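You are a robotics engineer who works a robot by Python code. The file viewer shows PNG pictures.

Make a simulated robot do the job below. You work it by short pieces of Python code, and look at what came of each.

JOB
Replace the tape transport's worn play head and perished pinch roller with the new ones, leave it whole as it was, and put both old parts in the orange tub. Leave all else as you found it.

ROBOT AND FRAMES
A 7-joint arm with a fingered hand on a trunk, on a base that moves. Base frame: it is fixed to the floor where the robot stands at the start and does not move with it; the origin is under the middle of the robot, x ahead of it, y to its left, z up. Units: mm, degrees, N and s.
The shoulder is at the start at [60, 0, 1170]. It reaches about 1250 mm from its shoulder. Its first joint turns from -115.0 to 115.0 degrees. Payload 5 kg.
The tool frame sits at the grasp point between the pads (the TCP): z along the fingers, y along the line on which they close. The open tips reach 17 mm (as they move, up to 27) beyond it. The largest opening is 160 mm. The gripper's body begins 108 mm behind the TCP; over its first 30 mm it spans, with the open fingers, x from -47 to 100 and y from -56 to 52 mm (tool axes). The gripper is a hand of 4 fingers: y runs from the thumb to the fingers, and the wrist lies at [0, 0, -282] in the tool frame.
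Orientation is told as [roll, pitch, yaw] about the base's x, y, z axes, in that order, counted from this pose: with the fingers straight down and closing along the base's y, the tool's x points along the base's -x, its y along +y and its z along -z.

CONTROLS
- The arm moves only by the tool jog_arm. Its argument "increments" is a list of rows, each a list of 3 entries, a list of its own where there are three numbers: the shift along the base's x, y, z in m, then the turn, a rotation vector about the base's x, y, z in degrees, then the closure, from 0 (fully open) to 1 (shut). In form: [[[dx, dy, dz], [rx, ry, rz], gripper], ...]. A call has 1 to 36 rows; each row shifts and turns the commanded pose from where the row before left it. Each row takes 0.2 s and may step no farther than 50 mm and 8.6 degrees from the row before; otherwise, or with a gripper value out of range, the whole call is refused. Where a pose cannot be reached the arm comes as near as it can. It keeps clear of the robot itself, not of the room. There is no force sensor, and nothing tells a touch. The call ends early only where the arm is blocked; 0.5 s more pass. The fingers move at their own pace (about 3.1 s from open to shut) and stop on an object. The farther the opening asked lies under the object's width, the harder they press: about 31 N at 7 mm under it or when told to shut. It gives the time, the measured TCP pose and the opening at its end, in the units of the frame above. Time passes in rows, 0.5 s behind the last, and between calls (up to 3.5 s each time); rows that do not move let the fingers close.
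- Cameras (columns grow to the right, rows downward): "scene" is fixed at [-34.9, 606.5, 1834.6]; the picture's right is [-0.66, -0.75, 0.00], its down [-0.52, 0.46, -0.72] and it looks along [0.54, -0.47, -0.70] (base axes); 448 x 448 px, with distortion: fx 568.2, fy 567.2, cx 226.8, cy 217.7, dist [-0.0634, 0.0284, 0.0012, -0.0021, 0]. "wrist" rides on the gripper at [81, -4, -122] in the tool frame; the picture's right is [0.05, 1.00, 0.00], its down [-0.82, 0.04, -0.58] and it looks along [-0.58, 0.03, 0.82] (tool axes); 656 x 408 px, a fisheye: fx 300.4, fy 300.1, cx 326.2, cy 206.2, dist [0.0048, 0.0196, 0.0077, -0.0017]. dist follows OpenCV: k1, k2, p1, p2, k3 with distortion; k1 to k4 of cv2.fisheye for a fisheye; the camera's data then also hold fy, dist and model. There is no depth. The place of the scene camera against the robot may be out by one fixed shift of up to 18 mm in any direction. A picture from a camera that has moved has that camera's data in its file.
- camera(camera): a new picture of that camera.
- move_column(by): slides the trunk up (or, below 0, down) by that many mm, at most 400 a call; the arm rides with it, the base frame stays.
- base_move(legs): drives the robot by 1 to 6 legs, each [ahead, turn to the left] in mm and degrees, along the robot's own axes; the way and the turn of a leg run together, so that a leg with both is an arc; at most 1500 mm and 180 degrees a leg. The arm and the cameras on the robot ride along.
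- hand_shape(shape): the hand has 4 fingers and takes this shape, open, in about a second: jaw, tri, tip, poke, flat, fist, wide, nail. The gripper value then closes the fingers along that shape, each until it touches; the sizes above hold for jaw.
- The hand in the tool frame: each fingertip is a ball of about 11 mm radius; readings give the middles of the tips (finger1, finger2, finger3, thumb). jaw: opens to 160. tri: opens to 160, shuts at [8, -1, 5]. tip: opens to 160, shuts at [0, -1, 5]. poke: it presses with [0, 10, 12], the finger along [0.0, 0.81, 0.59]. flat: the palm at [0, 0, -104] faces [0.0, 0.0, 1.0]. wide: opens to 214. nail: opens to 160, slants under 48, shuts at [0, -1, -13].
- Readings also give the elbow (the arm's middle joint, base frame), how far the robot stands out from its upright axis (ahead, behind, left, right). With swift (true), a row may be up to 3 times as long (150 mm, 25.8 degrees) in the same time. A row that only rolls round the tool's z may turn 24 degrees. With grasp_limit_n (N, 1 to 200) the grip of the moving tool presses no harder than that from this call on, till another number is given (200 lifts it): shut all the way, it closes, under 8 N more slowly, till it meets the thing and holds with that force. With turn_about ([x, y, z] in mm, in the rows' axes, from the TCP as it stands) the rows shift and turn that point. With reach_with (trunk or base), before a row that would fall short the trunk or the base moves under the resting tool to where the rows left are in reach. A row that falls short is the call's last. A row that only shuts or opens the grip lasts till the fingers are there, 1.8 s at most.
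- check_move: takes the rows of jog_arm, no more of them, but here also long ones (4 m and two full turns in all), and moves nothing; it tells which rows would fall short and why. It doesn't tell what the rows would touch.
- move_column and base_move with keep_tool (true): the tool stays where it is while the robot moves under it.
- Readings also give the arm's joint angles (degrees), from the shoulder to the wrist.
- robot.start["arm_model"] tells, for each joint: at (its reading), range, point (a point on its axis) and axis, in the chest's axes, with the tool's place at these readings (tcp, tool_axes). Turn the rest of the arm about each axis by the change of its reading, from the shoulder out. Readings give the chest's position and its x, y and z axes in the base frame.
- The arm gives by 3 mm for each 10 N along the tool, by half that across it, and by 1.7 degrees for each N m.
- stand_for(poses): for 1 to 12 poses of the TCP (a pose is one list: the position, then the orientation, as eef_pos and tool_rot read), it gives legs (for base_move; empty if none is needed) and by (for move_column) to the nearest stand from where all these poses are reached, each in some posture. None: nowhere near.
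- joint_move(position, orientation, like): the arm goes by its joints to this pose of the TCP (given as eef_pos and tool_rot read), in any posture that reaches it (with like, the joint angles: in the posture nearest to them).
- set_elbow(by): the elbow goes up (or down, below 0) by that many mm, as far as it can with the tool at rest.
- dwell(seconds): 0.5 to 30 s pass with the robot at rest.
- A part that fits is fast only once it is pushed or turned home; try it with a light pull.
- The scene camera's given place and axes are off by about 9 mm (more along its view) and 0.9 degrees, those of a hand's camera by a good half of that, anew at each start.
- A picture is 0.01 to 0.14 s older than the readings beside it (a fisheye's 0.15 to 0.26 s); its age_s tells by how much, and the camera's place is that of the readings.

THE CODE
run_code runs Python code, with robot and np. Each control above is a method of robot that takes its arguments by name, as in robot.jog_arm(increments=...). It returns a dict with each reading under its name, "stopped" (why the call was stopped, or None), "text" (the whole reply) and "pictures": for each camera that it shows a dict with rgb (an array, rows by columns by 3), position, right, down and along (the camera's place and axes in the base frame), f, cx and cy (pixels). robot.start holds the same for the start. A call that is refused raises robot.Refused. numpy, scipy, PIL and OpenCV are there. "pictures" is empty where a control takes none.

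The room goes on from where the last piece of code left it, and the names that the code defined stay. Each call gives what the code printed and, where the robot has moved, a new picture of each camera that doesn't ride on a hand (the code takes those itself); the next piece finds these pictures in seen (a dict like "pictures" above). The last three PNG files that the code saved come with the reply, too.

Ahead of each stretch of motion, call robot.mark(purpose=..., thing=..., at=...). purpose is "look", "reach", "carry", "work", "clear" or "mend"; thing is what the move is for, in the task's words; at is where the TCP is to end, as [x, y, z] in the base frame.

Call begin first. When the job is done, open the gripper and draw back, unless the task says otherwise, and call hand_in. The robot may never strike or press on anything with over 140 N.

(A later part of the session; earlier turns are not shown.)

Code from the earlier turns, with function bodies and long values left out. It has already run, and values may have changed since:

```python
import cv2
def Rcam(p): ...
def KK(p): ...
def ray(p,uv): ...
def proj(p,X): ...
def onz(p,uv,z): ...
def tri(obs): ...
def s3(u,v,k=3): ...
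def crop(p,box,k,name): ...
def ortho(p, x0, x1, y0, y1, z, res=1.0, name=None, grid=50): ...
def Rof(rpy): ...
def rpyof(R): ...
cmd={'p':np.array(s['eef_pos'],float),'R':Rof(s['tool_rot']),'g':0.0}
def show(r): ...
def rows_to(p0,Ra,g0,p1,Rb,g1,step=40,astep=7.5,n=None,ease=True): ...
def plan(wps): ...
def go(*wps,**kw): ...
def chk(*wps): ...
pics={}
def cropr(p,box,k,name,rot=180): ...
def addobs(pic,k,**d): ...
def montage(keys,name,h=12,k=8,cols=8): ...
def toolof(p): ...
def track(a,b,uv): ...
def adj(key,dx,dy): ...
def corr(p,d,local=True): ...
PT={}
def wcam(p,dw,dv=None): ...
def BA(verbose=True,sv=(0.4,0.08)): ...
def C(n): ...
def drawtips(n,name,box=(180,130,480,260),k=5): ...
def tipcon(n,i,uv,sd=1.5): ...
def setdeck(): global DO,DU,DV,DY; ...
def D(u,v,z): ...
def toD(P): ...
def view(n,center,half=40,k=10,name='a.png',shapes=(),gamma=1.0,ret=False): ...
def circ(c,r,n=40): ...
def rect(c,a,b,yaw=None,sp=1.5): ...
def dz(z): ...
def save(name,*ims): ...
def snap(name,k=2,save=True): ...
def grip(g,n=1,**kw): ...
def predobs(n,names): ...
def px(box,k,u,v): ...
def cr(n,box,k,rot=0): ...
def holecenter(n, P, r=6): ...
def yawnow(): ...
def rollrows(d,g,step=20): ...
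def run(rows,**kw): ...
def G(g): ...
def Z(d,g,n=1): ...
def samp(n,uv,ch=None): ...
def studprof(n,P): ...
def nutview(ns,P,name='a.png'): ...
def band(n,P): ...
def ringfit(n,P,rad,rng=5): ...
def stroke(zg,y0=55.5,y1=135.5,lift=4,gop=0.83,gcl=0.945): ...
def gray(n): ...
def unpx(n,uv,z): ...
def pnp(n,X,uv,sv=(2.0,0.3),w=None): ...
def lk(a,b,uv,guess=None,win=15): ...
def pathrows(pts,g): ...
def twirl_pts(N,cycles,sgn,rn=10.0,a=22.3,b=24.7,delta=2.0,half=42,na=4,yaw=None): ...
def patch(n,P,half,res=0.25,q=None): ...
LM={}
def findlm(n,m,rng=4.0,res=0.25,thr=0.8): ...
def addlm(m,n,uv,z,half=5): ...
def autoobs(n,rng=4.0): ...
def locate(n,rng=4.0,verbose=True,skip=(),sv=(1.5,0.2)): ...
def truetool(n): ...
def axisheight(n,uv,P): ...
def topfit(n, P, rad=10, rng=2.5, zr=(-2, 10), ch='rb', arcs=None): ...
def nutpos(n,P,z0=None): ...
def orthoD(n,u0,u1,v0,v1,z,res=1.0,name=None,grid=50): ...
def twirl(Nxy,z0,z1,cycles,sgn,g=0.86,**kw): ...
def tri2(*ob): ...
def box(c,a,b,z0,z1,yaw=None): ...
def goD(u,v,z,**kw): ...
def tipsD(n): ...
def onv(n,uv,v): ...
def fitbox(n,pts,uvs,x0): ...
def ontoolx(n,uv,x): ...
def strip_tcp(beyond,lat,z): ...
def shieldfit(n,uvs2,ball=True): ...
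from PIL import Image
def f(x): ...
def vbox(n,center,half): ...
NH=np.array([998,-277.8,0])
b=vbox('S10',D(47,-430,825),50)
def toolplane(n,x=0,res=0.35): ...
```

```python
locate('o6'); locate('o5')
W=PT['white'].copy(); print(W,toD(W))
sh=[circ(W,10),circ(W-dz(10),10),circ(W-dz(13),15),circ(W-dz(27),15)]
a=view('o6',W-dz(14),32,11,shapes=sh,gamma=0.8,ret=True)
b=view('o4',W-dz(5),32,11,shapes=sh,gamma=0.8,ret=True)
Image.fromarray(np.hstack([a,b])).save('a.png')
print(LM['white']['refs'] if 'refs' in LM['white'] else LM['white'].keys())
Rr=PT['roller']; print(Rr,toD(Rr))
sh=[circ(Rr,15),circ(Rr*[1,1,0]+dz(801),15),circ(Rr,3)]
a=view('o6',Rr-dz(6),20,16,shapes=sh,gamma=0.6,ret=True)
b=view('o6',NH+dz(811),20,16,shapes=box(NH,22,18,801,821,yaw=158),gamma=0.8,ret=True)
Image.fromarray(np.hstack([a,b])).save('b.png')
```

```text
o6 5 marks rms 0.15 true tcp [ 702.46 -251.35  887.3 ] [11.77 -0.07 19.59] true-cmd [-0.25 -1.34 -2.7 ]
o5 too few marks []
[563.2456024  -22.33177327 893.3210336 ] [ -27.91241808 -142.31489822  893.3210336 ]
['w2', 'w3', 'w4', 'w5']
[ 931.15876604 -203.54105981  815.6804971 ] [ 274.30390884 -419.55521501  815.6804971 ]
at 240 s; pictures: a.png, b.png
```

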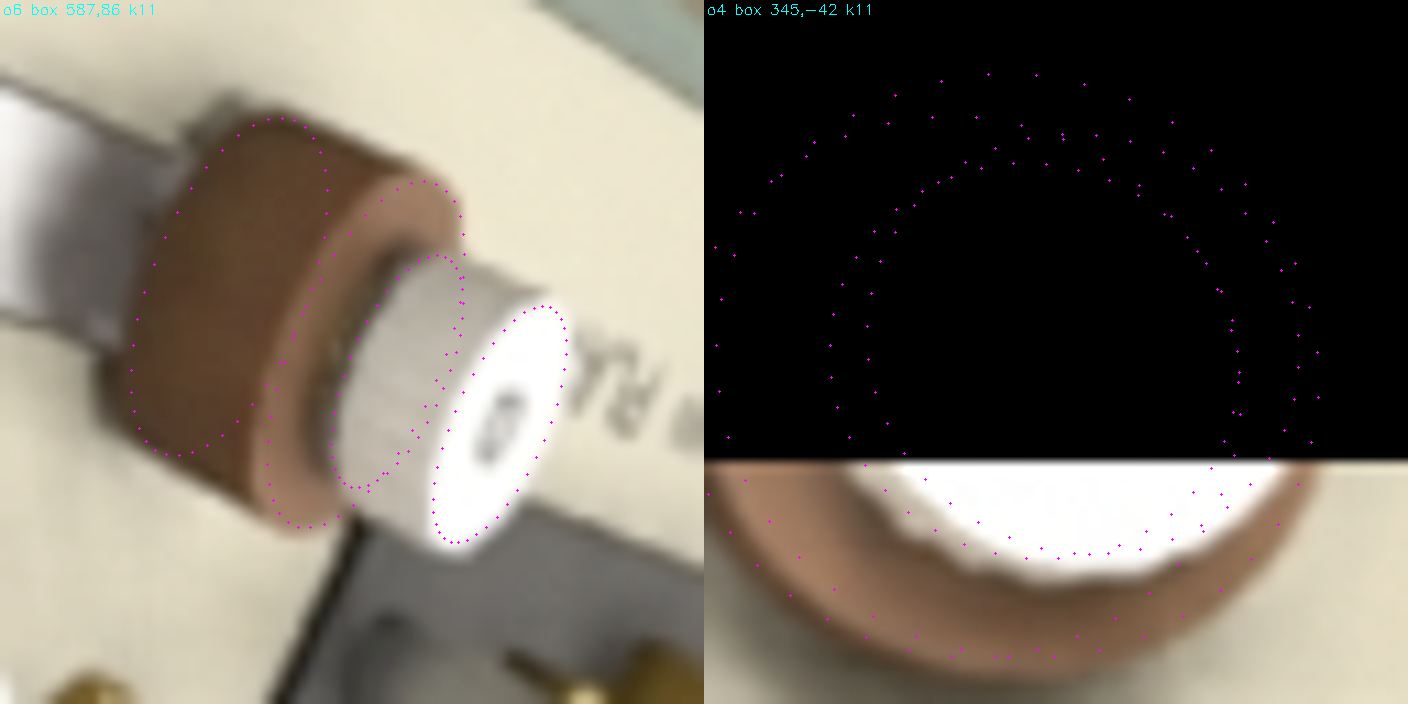

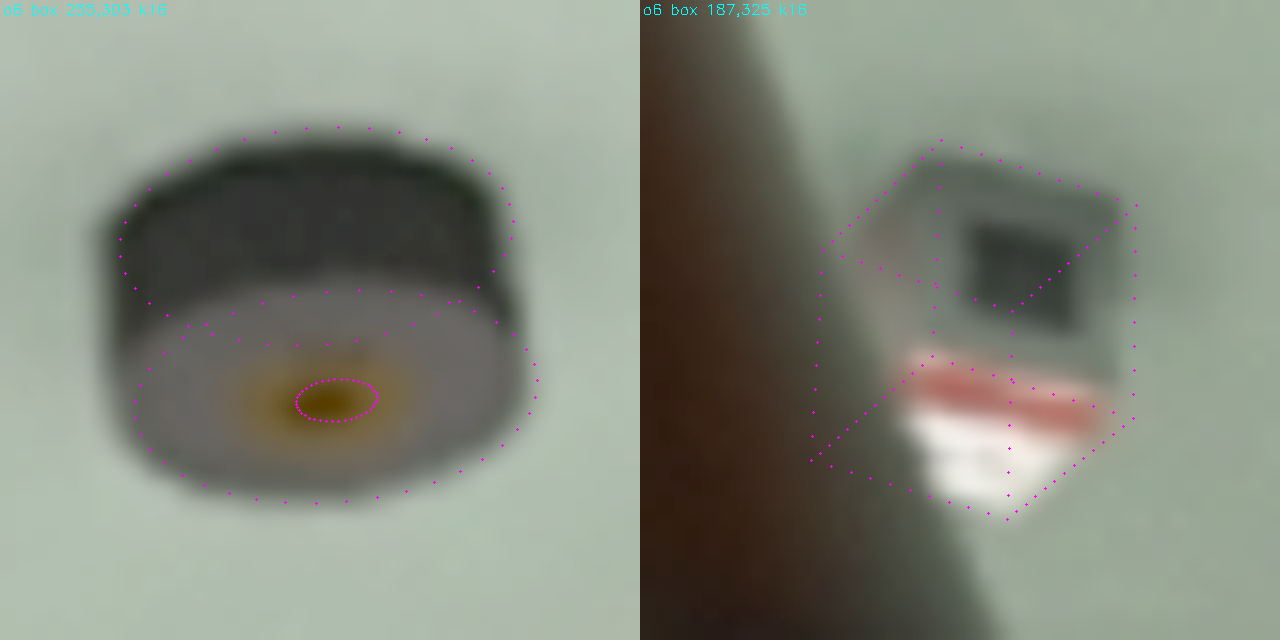

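```python
YR=88.4
def dirD(a): return np.cos(np.radians(a))*DU+np.sin(np.radians(a))*DV
print(DU,DV)
P0=W+24*dirD(162); 
robot.mark(purpose='reach',thing='white nut of the pinch roller',at=[P0[0],P0[1],897])
w=[goD(5,-290,940,rot=[5,0,50],g=0.65,n=5,ease=False),dict(p=np.r_[P0[:2],930],rot=[0,0,YR],g=0.55,n=7),dict(p=np.r_[P0[:2],918],n=2)]
r=go(*w); run(G(0.55))
snap('r1'); locate('r1'); print(tipsD('r1'))
view('r1',W-dz(5),45,10,'a.png',shapes=[circ(W,11),circ(W-dz(10),11),circ(W-dz(13.8),15)])
```

```text
[0.9597554  0.28083726 0.        ] [-0.28083726  0.9597554   0.        ]
t 243.9 pos [538.2, -22.5, 915.2] rot [0.1, 0.3, 88.0] gap 71.6 stop None | cmd [539.3 -21.6 918. ] [ 0.   0.  88.4] 0.55
   tips [[29.2, 121.7, -12.0], [0.2, 46.2, 6.6], [-30.0, 125.0, -14.6], [-0.4, -49.0, 4.0]] q [37.1, 32.0, 40.3, 130.7, -42.2, 30.9, -141.4]
t 244.1 pos [538.1, -22.5, 915.2] rot [0.1, 0.3, 88.0] gap 71.6 stop None | cmd [539.3 -21.6 918. ] [ 0.   0.  88.4] 0.55
   tips [[29.2, 121.7, -12.0], [0.2, 46.2, 6.6], [-30.0, 125.0, -14.6], [-0.4, -49.0, 4.0]] q [37.2, 32.0, 40.4, 130.7, -42.2, 30.9, -141.4]
r1 tool [539.2  -21.71 915.22] [7.000e-02 6.000e-02 8.805e+01] err [-0.05 -0.09 -2.78]
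r1 10 marks rms 0.18 true tcp [538.5  -22.24 915.37] [2.000e-02 1.500e-01 8.799e+01] true-cmd [-0.76 -0.61 -2.63]
[[-95.6, -121.0, 908.8], [-5.0, -150.3, 911.3]]
at 244 s; pictures: scene, r1.png, a.png
```

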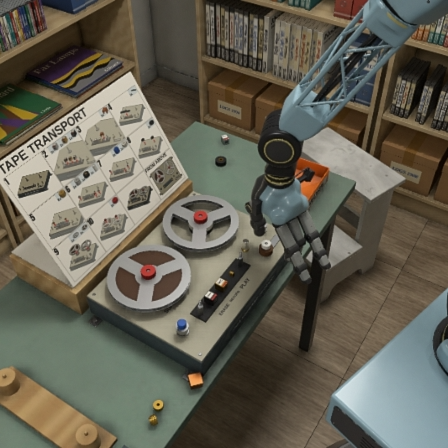

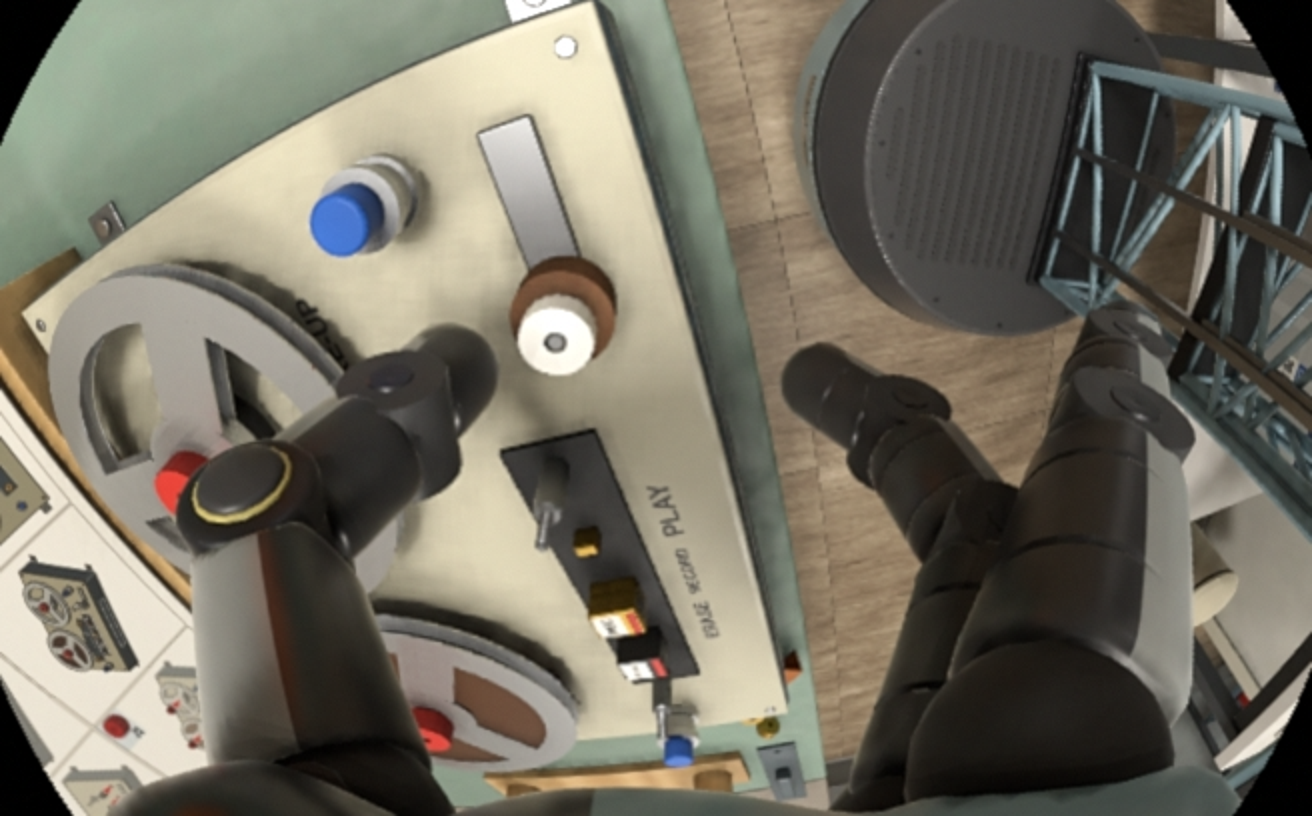

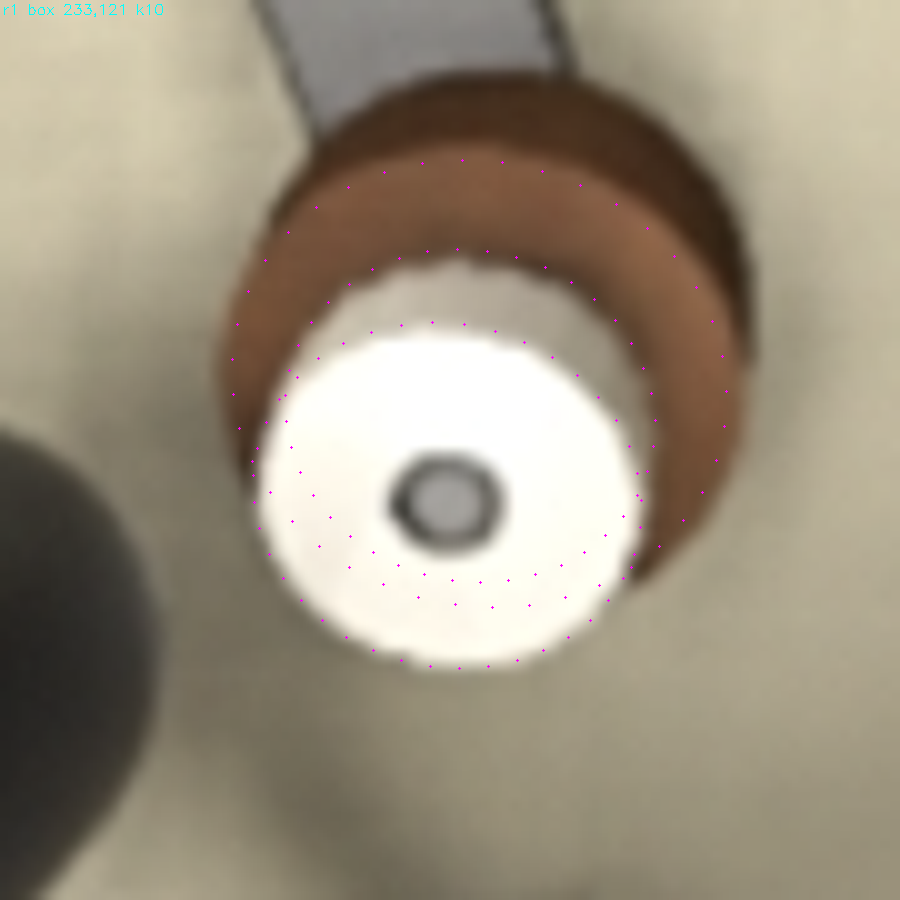

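```python
print('before',topfit('r1',W,10.7))
LMw=LM.pop('white')
def orbit(N,a0,turns,Rr,z0,z1,off,g,n=16):
    m=int(round(abs(turns)*n)); A=a0+np.linspace(0,360*turns,m+1)[1:]; zs=np.linspace(z0,z1,m+1)[1:]
    return [np.r_[(N+Rr*dirD(a)+off)[:2],z] for a,z in zip(A,zs)]
off=49*dirD(162)+np.array([0.7,0.5,0])
robot.mark(purpose='work',thing='white nut of the pinch roller',at=(np.r_[(W+19*dirD(-18)+off)[:2],898]).tolist())
st=np.r_[(W+25.5*dirD(-18)+off)[:2],897.6]
r=go(dict(p=st,n=4))
ptsO=[np.r_[(W+21*dirD(-18)+off)[:2],897.6]]+orbit(W,-18,1,19,897.6,898.2,off,0.55)
r=run(pathrows(ptsO,0.55)+G(0.55))
snap('r2'); locate('r2'); print(tipsD('r2')); print(topfit('r2',W,10.7))
view('r2',W-dz(5),45,10,'a.png',shapes=[circ(W,10.7),circ(W-dz(13.8),16)])
```

```text
before 893.47
t 245.5 pos [540.0, -20.5, 894.9] rot [0.1, 0.2, 88.0] gap 71.6 stop None | cmd [540.5 -21.1 897.6] [ 0.   0.  88.4] 0.55
   tips [[29.2, 121.7, -12.0], [0.2, 46.2, 6.6], [-30.0, 125.0, -14.6], [-0.4, -49.0, 4.0]] q [34.6, 34.0, 37.6, 130.5, -45.0, 29.1, -138.9]
t 249.5 pos [534.7, -21.5, 895.3] rot [-0.1, 0.0, 88.4] gap 73.0 stop None | cmd [534.  -20.9 898.2] [ 0.   0.  88.4] 0.55
   tips [[29.2, 121.7, -12.0], [0.2, 46.2, 6.6], [-30.0, 125.0, -14.6], [-0.5, -50.5, 3.9]] q [34.8, 33.5, 37.6, 131.4, -45.5, 28.4, -138.7]
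r2 tool [535.27 -20.43 894.38] [-0.09  0.15 88.31] err [ 1.31  0.52 -3.82]
r2 8 marks rms 0.16 true tcp [534.27 -20.6  894.84] [-0.17  0.23 88.33] true-cmd [ 0.31  0.35 -3.36]
[[-99.2, -118.5, 888.1], [-7.0, -147.6, 891.1]]
893.67
at 250 s; pictures: scene, r2.png, a.png
```

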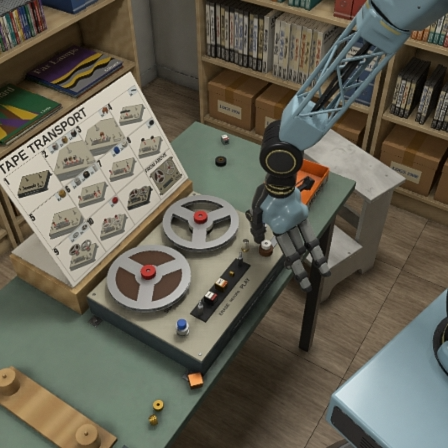

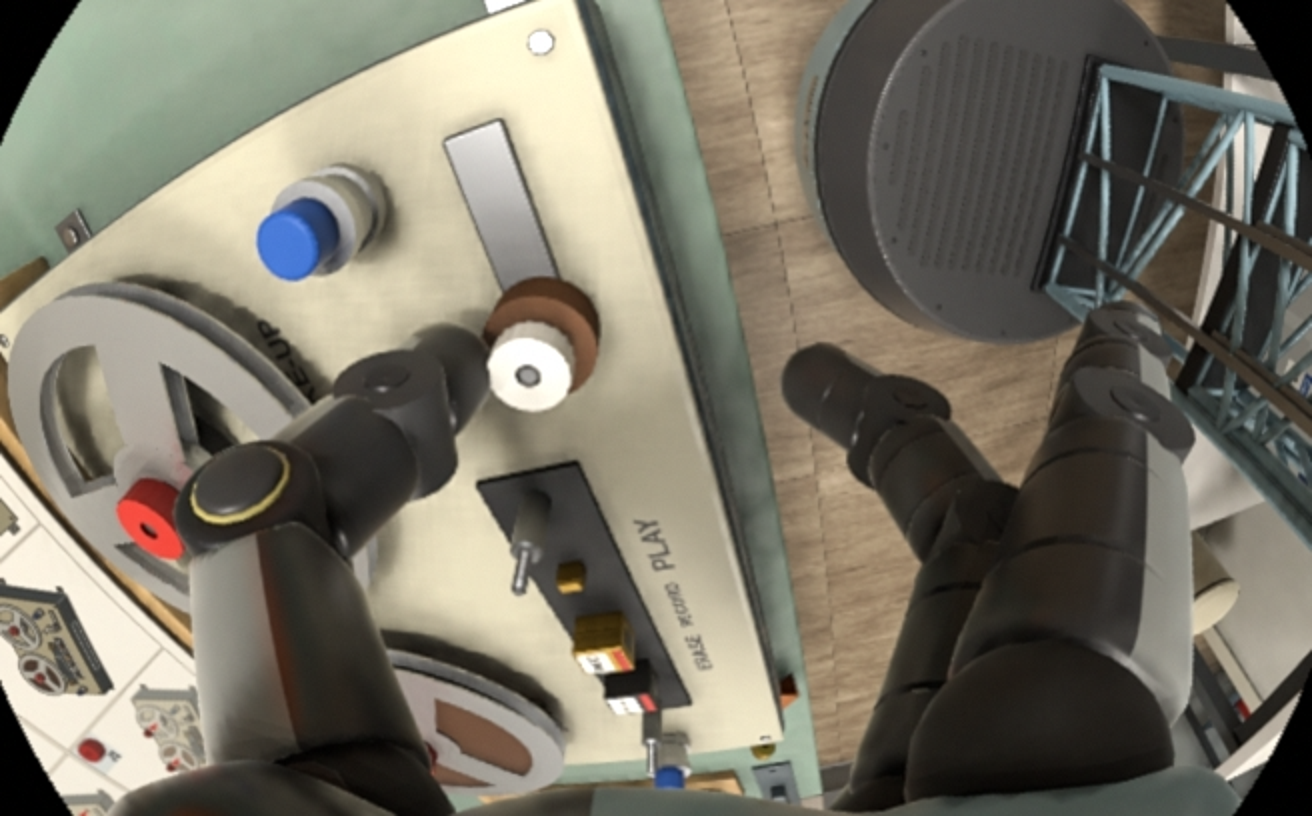

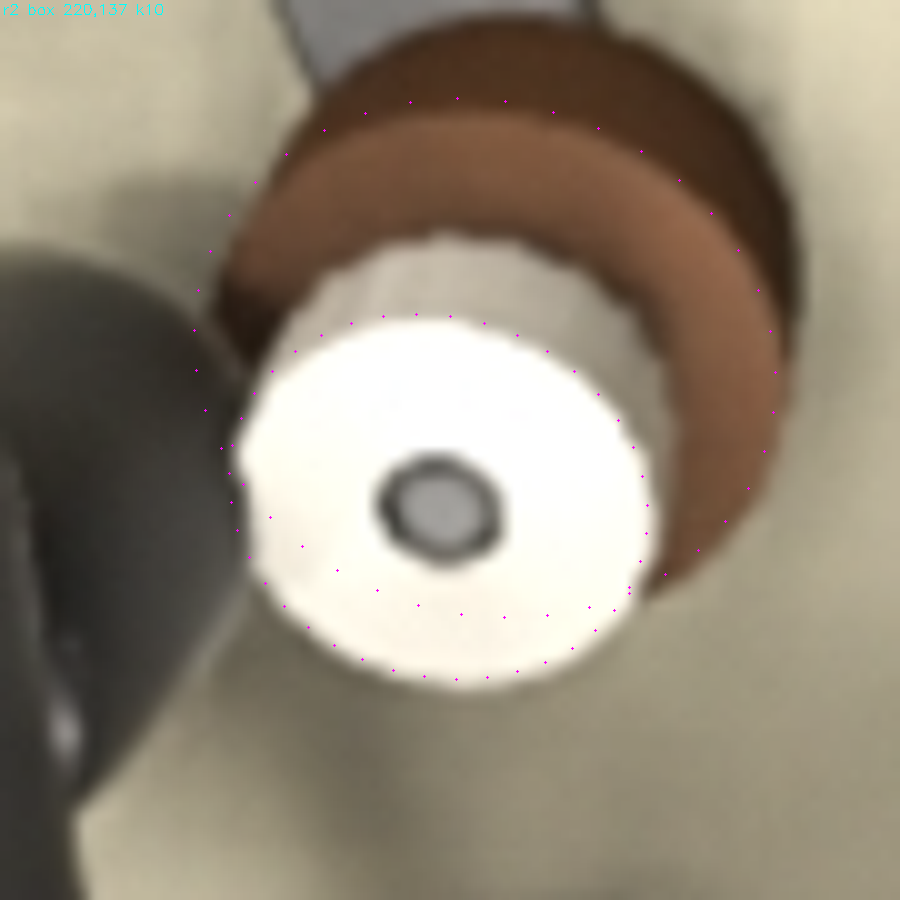

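```python
ptsO=[np.r_[(W+16*dirD(-14)+off)[:2],897.5]]+orbit(W,-18,1,15,897.3,897.8,off,0.55)
r=run(pathrows(ptsO,0.55)+G(0.55))
snap('r3'); locate('r3'); print(tipsD('r3')); print(topfit('r3',W,10.7))
view('r3',W-dz(5),45,10,'a.png',shapes=[circ(W,10.7),circ(W-dz(13.8),16)])
```

```text
t 253.7 pos [531.6, -19.9, 894.9] rot [-0.1, 0.0, 88.4] gap 76.4 stop None | cmd [530.  -20.8 897.8] [ 0.   0.  88.4] 0.55
   tips [[29.2, 121.7, -12.0], [0.2, 46.2, 6.6], [-30.0, 125.0, -14.6], [-0.3, -53.1, 3.6]] q [34.8, 33.3, 37.5, 132.0, -45.7, 28.0, -138.4]
r3 tool [530.26 -20.2  896.16] [-0.17  0.09 88.37] err [ 0.3   0.63 -1.64]
r3 9 marks rms 0.17 true tcp [530.1  -20.16 894.63] [-0.17  0.21 88.35] true-cmd [ 0.14  0.67 -3.17]
[[-103.1, -116.9, 887.9], [-8.5, -147.0, 891.2]]
893.82
at 254 s; pictures: scene, r3.png, a.png
```

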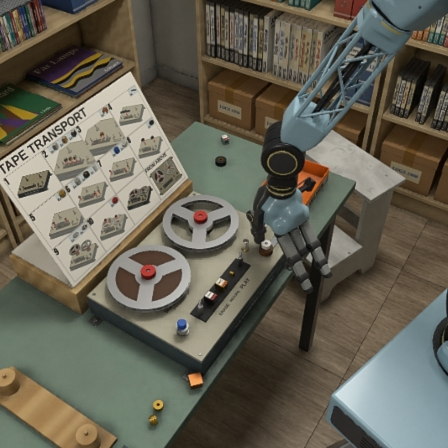

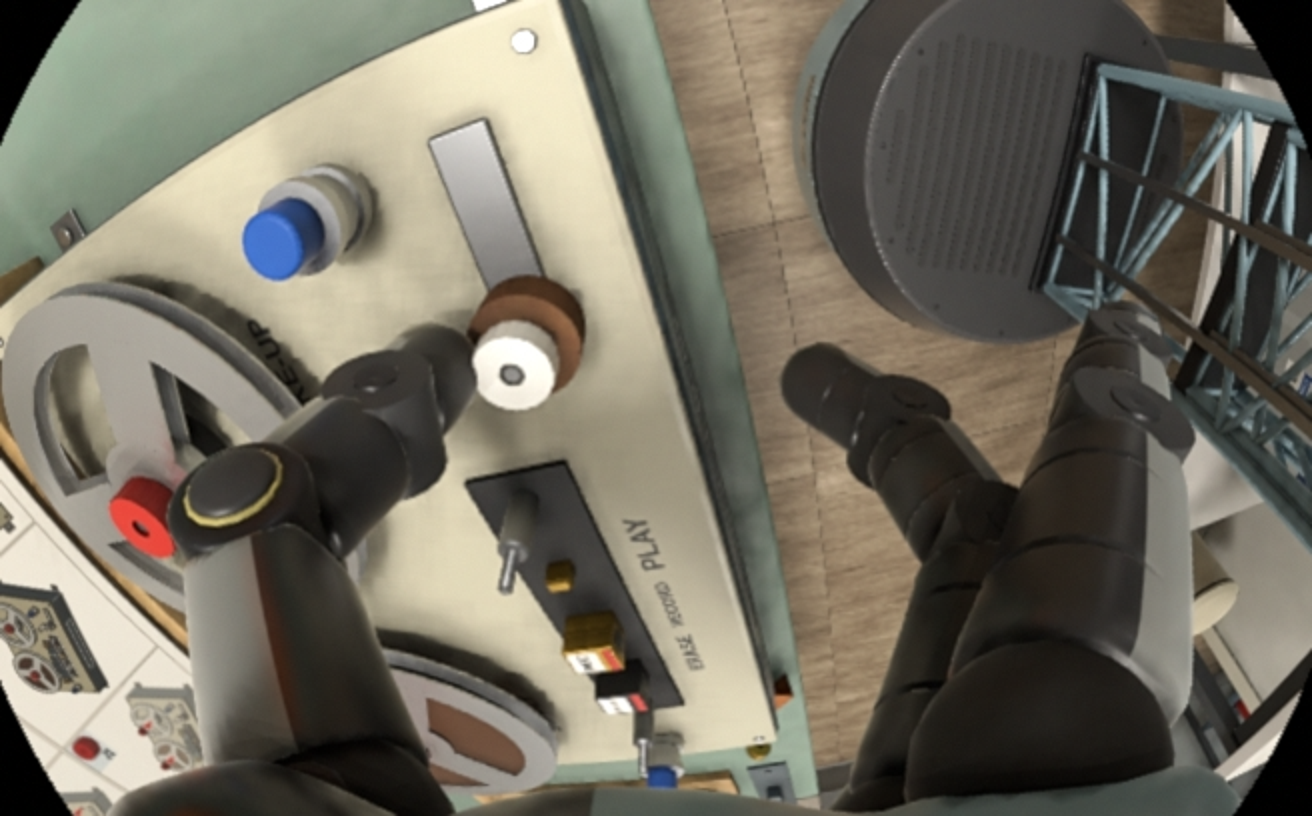

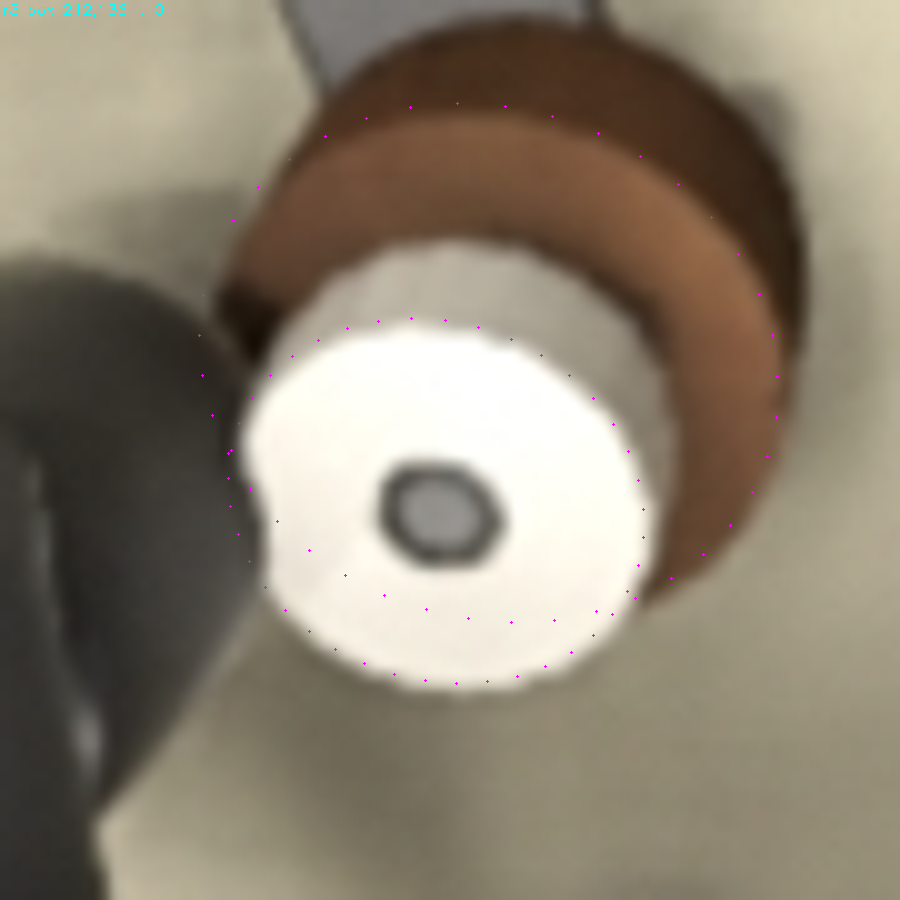

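```python
def unwrap(n,P,rad,z0,z1,a0=-190,a1=-20):
    q=C(n); A=np.radians(np.arange(a0,a1,0.15)); zs=np.arange(z1,z0,-0.08); AA,ZZ=np.meshgrid(A,zs)
    X=P*[1,1,0]+rad*(np.cos(AA.ravel())[:,None]*DU+np.sin(AA.ravel())[:,None]*DV)+np.outer(ZZ.ravel(),[0,0,1])
    uv=proj(q,X).reshape(AA.shape+(2,)).astype(np.float32); return cv2.remap(pics[n]['rgb'],uv[...,0],uv[...,1],cv2.INTER_CUBIC)
ims=[unwrap(n,W,10.6,881,896) for n in('r1','r2','r3')]
ims=[np.clip((i.astype(float)-110)*2.2,0,255).astype(np.uint8) for i in ims]
Image.fromarray(np.vstack(ims)).save('a.png')
u,v,_=toD(W)
Image.fromarray(np.hstack([orthoD(n,u-6,u+6,v-6,v+6,893.5,0.03,grid=0) for n in('r1','r2','r3')])).save('b.png')
```

```text
at 254 s; pictures: a.png, b.png
```

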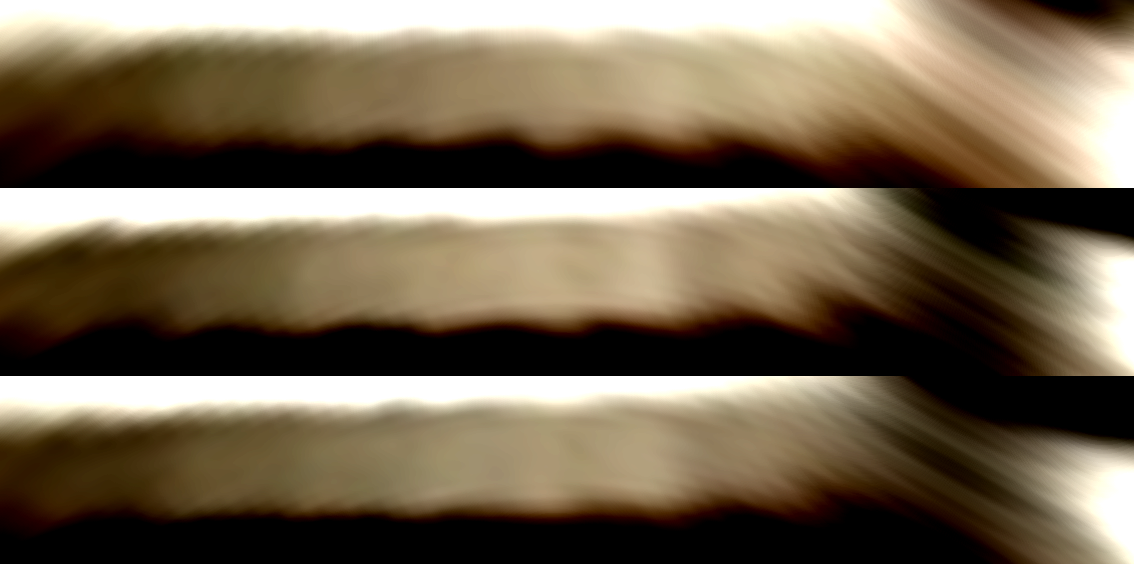

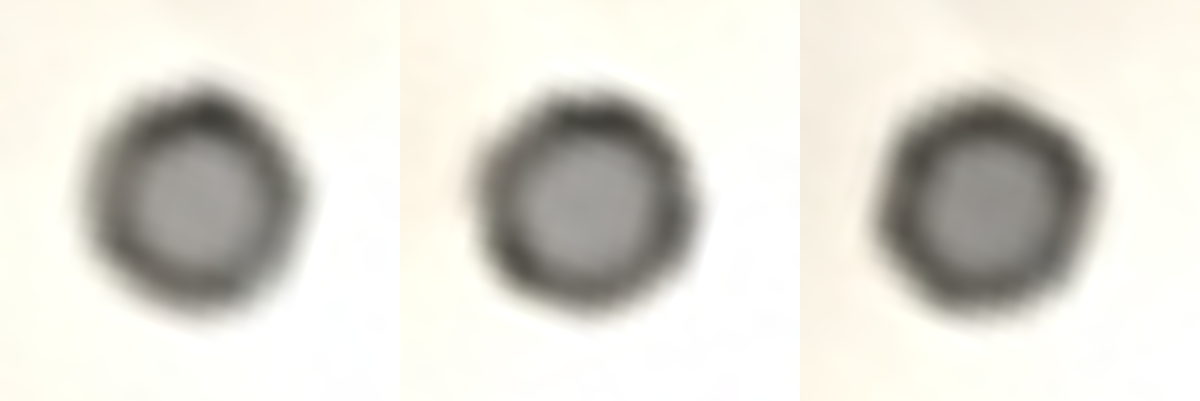

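```python
def eyv(yaw): return np.array([-np.sin(np.radians(yaw)),np.cos(np.radians(yaw)),0])
robot.mark(purpose='work',thing='white nut of the pinch roller',at=[W[0],W[1],882.3])
c0=W+np.array([0.3,-0.2,0])
r=go(dict(p=np.r_[(c0+4*dirD(162))[:2],901],g=0.79,gnow=True,n=4,ease=False),dict(p=np.r_[(c0+1.0*eyv(28))[:2],898],rot=[0,0,28],g=0.79,n=8),dict(p=np.r_[(c0+1.0*eyv(28))[:2],882.3],g=0.8,n=4))
run(G(0.8))
snap('r4'); locate('r4'); print(tipsD('r4'),toD(W))
view('r4',W-dz(5),55,8,'a.png',shapes=[circ(W,10.7),circ(W-dz(13.8),15.5)])
```

```text
t 257.6 pos [561.0, -21.3, 877.9] rot [0.1, 0.0, 27.8] gap 33.8 stop None | cmd [563.1 -21.6 882.3] [ 0.  0. 28.] 0.8
   tips [[29.8, 125.1, -14.8], [-0.2, 26.7, -12.3], [-30.0, 125.0, -14.6], [0.2, -28.7, -13.2]] q [21.6, 33.4, 22.3, 127.5, -30.3, 24.2, -92.5]
t 257.9 pos [561.0, -21.2, 877.9] rot [0.1, 0.0, 27.8] gap 33.8 stop None | cmd [563.1 -21.6 882.3] [ 0.  0. 28.] 0.8
   tips [[29.8, 125.1, -14.8], [-0.2, 26.7, -12.3], [-30.0, 125.0, -14.6], [0.2, -28.7, -13.2]] q [21.6, 33.4, 22.3, 127.5, -30.3, 24.2, -92.4]
r4 tool [562.86 -20.49 879.  ] [ 0.18 -0.06 27.71] err [-0.21  1.16 -3.3 ]
r4 8 marks rms 0.25 true tcp [561.88 -20.49 877.65] [ 0.1  -0.11 27.71] true-cmd [-1.2   1.16 -4.65]
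[[-33.8, -114.0, 890.0], [-23.3, -168.4, 890.8]] [ -27.91241808 -142.31489822  893.3210336 ]
at 258 s; pictures: scene, r4.png, a.png
```

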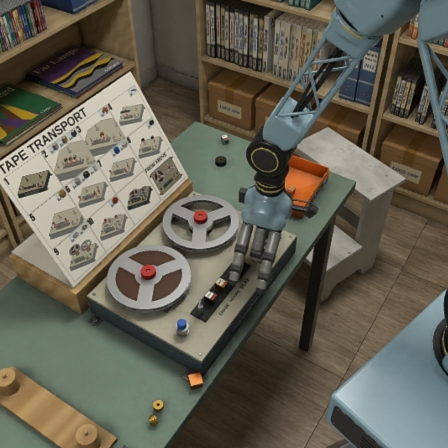

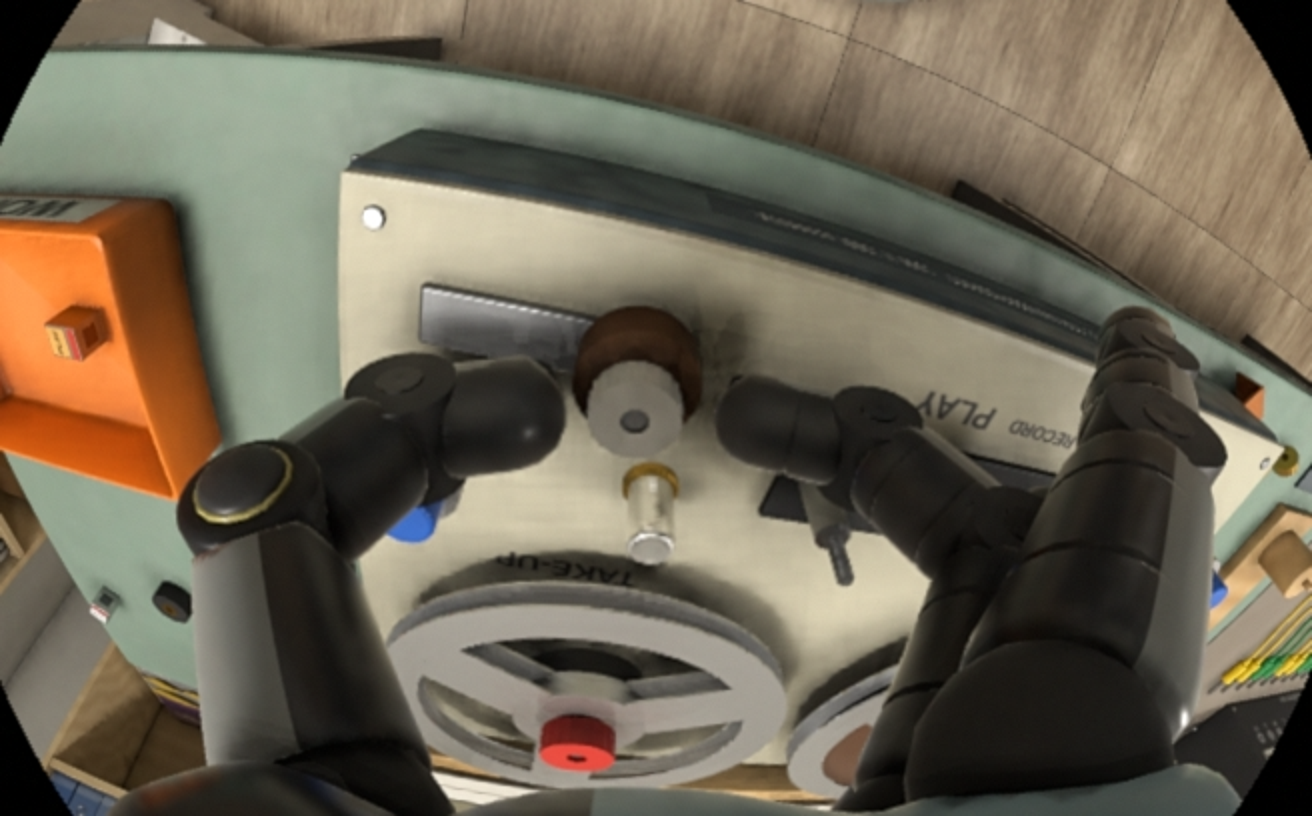

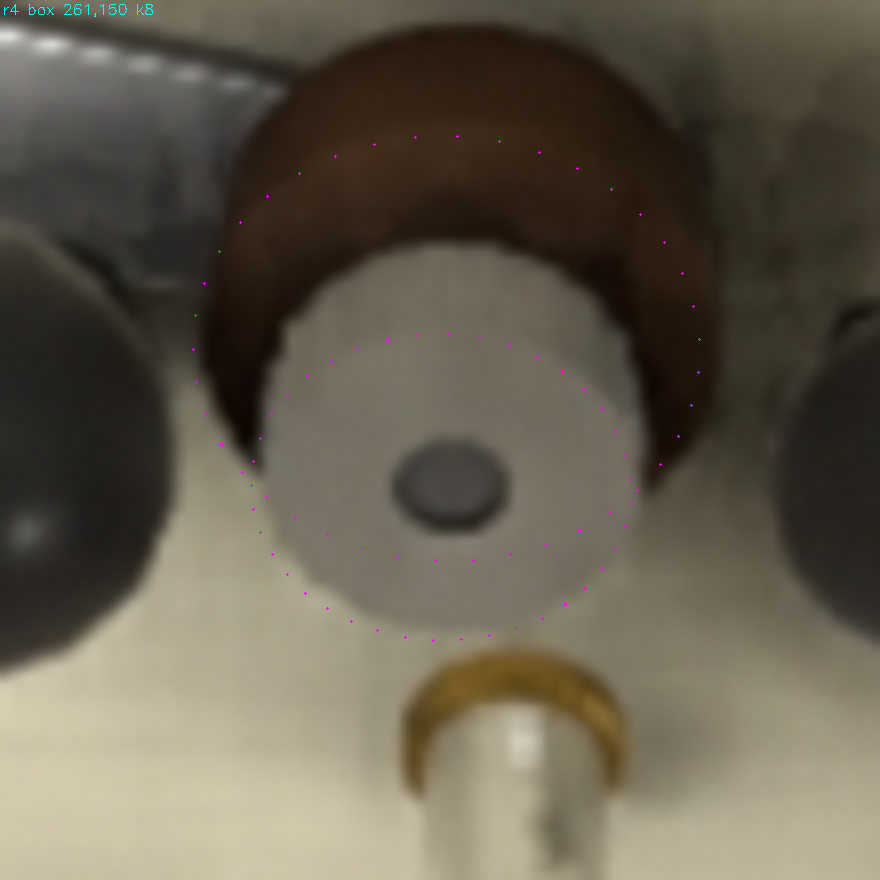

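```python
def nutrows(Nc,y0,y1,z0,z1,e0,e1,g,n):
    rows=[]; p=cmd['p'].copy(); y=yawnow()
    for s in np.linspace(0,1,n+1)[1:]:
        yy=y0+(y1-y0)*s; q=np.r_[(Nc+1.3*eyv(yy))[:2]-(np.array(e0)*(1-s)+np.array(e1)*s),z0+(z1-z0)*s]
        rows.append([list((q-p)/1000),[0,0,float(yy-y)],float(g)]); p=q; y=yy
    return rows
rows=pathrows([np.r_[(W+1.3*eyv(28))[:2]-np.array([-1.2,1.2]),883.6]],0.86)
r=run(rows+G(0.96),grasp_limit_n=25)
r=run(nutrows(W,28,99,883.6,884.5,[-1.2,1.2],[-0.3,0.2],0.96,9)+G(0.96))
snap('r5'); locate('r5'); print(tipsD('r5'),toD(W)); print(topfit('r5',W,10.7))
view('r5',W-dz(5),55,8,'a.png',shapes=[circ(W,10.7),circ(W-dz(13.8),15.5)])
```

```text
t 259.2 pos [563.3, -21.6, 877.2] rot [0.1, 0.0, 27.8] gap 16.7 stop None | cmd [563.8 -22.4 883.6] [ 0.  0. 28.] 0.96
   tips [[30.4, 111.8, -3.6], [-0.2, 17.9, -12.8], [-29.7, 111.6, -4.6], [0.0, -20.1, -15.2]] q [21.6, 33.3, 22.3, 127.4, -30.3, 24.3, -92.5]
t 261.5 pos [562.3, -20.8, 879.5] rot [0.2, 0.1, 99.0] gap 15.1 stop None | cmd [562.3 -22.7 884.5] [ 0.  0. 99.] 0.96
   tips [[30.1, 94.3, 4.4], [-0.2, 17.9, -12.8], [-29.6, 95.7, 4.1], [0.0, -20.1, -15.2]] q [35.6, 38.1, 39.3, 127.4, -49.4, 31.2, -146.7]
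r5 tool [562.04 -22.65 880.64] [6.000e-02 1.100e-01 9.897e+01] err [-0.22  0.08 -3.86]
r5 2 marks rms 0.58 true tcp [564.39 -22.94 881.37] [6.000e-02 1.400e-01 9.881e+01] true-cmd [ 2.13 -0.21 -3.13]
[[-44.7, -140.7, 894.2], [-7.0, -145.8, 896.5]] [ -27.91241808 -142.31489822  893.3210336 ]
893.87
at 261 s; pictures: scene, r5.png, a.png
```

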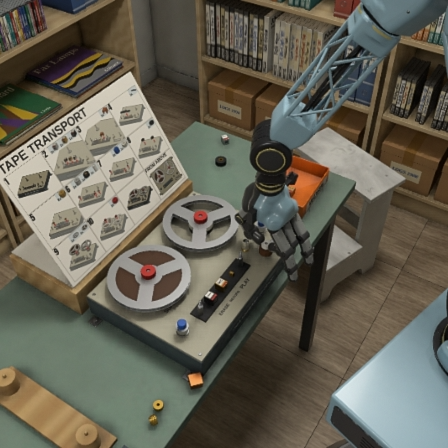

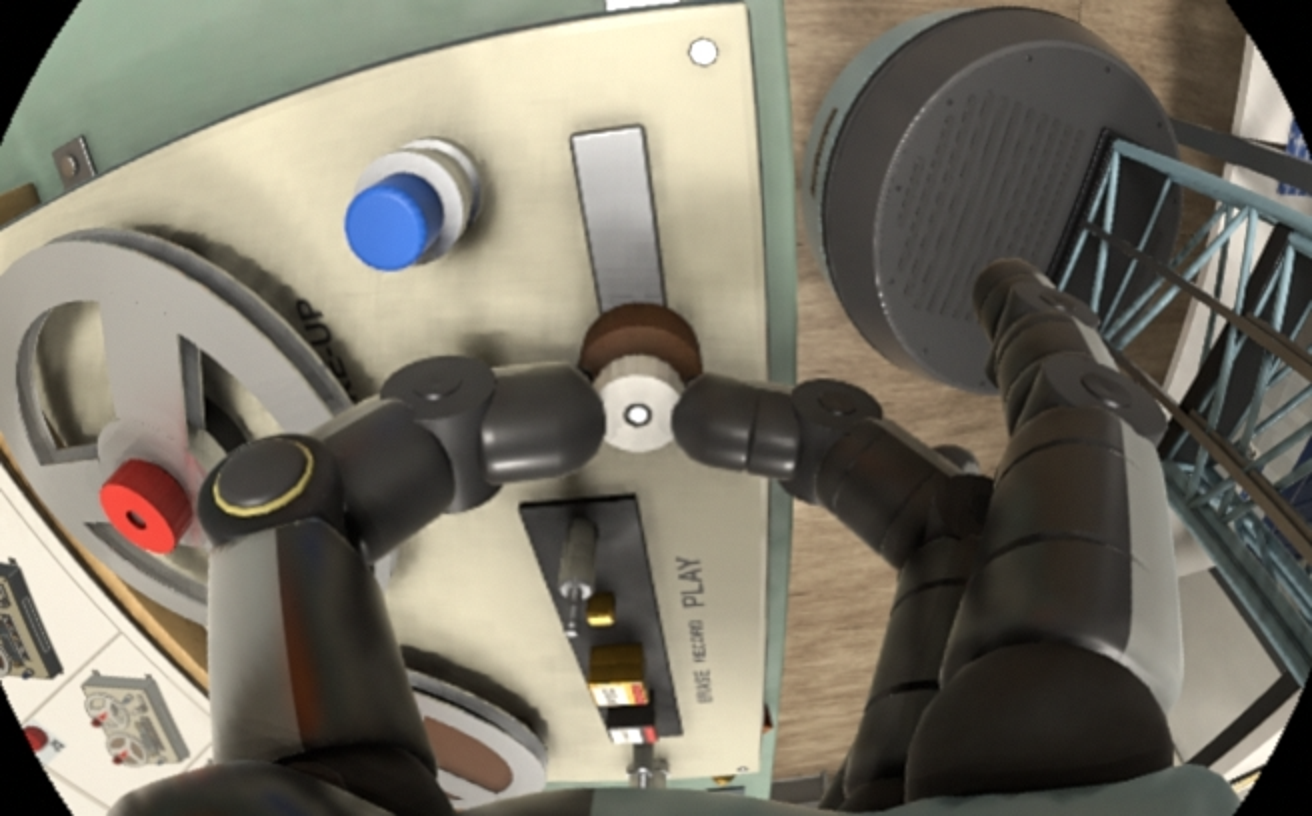

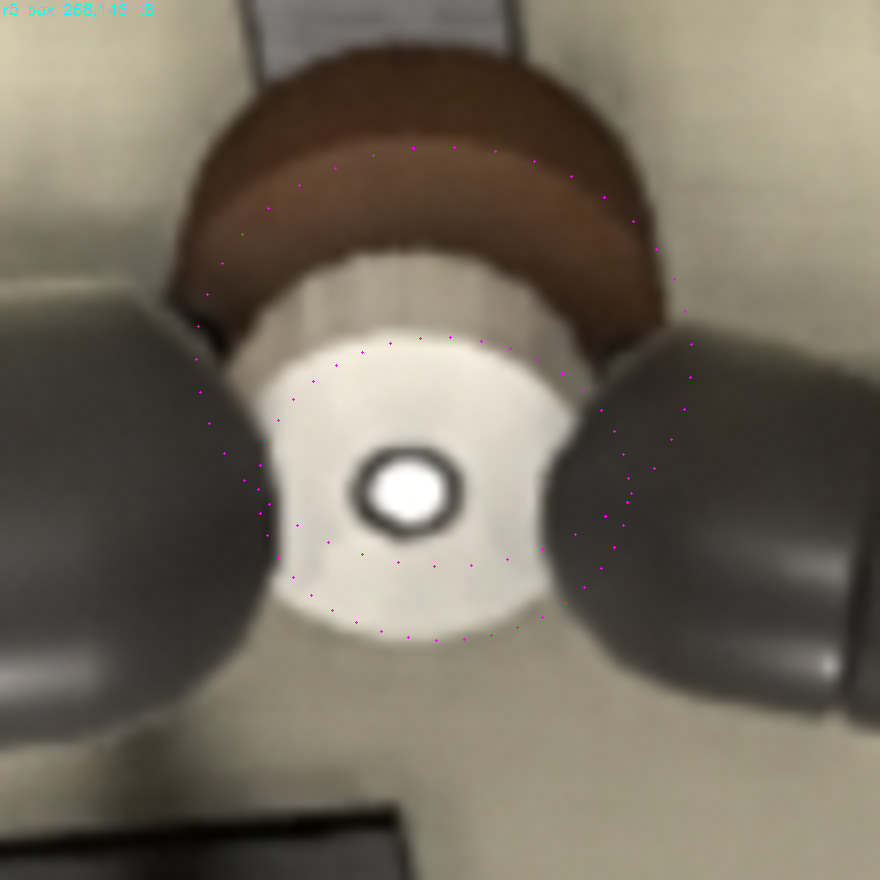

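```python
yy=99; offy=lambda yaw: 49*eyv(yaw)+np.array([0.2,-0.3,0])
th=yy-106.4
r=run(G(0.8))
r=go(dict(p=np.r_[(W+6*eyv(yy))[:2],898.5],g=0.76,n=3,ease=False),dict(p=np.r_[(W+27*dirD(th)+offy(yy))[:2],898.3],g=0.55,n=5,ease=False))
ptsO=[np.r_[(W+19*dirD(th+5)+offy(yy))[:2],897.8]]+orbit(W,th,1,16,897.6,898.4,offy(yy),0.55)
r=run(pathrows(ptsO,0.55)+G(0.55))
snap('r6'); locate('r6'); print(tipsD('r6')); print(topfit('r6',W,10.7))
view('r6',W-dz(5),45,10,'a.png',shapes=[circ(W,10.7),circ(W-dz(13.8),15.5)])
```

```text
t 263.1 pos [561.4, -22.6, 880.1] rot [0.2, 0.1, 98.9] gap 32.3 stop None | cmd [562.3 -22.7 884.5] [ 0.  0. 99.] 0.8
   tips [[29.5, 124.0, -15.2], [-0.4, 26.2, -12.0], [-29.7, 124.5, -13.6], [-0.2, -29.5, -14.2]] q [35.7, 38.1, 39.4, 127.5, -49.4, 31.2, -146.8]
t 265.2 pos [541.7, -24.8, 894.5] rot [0.2, 0.1, 98.9] gap 98.7 stop None | cmd [541.7 -26.1 898.3] [ 0.  0. 99.] 0.55
   tips [[30.2, 125.4, -15.4], [-0.5, 46.3, 5.5], [-29.6, 122.6, -13.0], [-0.1, -47.6, 4.8]] q [37.9, 35.4, 40.9, 130.3, -48.2, 30.7, -147.6]
t 269.6 pos [532.9, -27.4, 893.4] rot [0.1, 0.1, 98.6] gap 75.1 stop None | cmd [530.9 -27.8 898.4] [ 0.  0. 99.] 0.55
   tips [[30.2, 125.4, -15.4], [-0.1, 46.9, 6.6], [-29.6, 122.6, -13.0], [-0.3, -51.9, 4.6]] q [38.3, 34.7, 40.7, 131.6, -48.5, 29.8, -147.2]
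r6 tool [532.54 -27.93 894.51] [1.500e-01 7.000e-02 9.877e+01] err [ 1.68 -0.11 -3.89]
r6 6 marks rms 0.20 true tcp [532.02 -28.2  894.93] [6.000e-02 1.700e-01 9.878e+01] true-cmd [ 1.17 -0.38 -3.47]
[[-106.0, -133.0, 888.4], [-8.0, -145.7, 890.3]]
894.42
at 270 s; pictures: scene, r6.png, a.png
```

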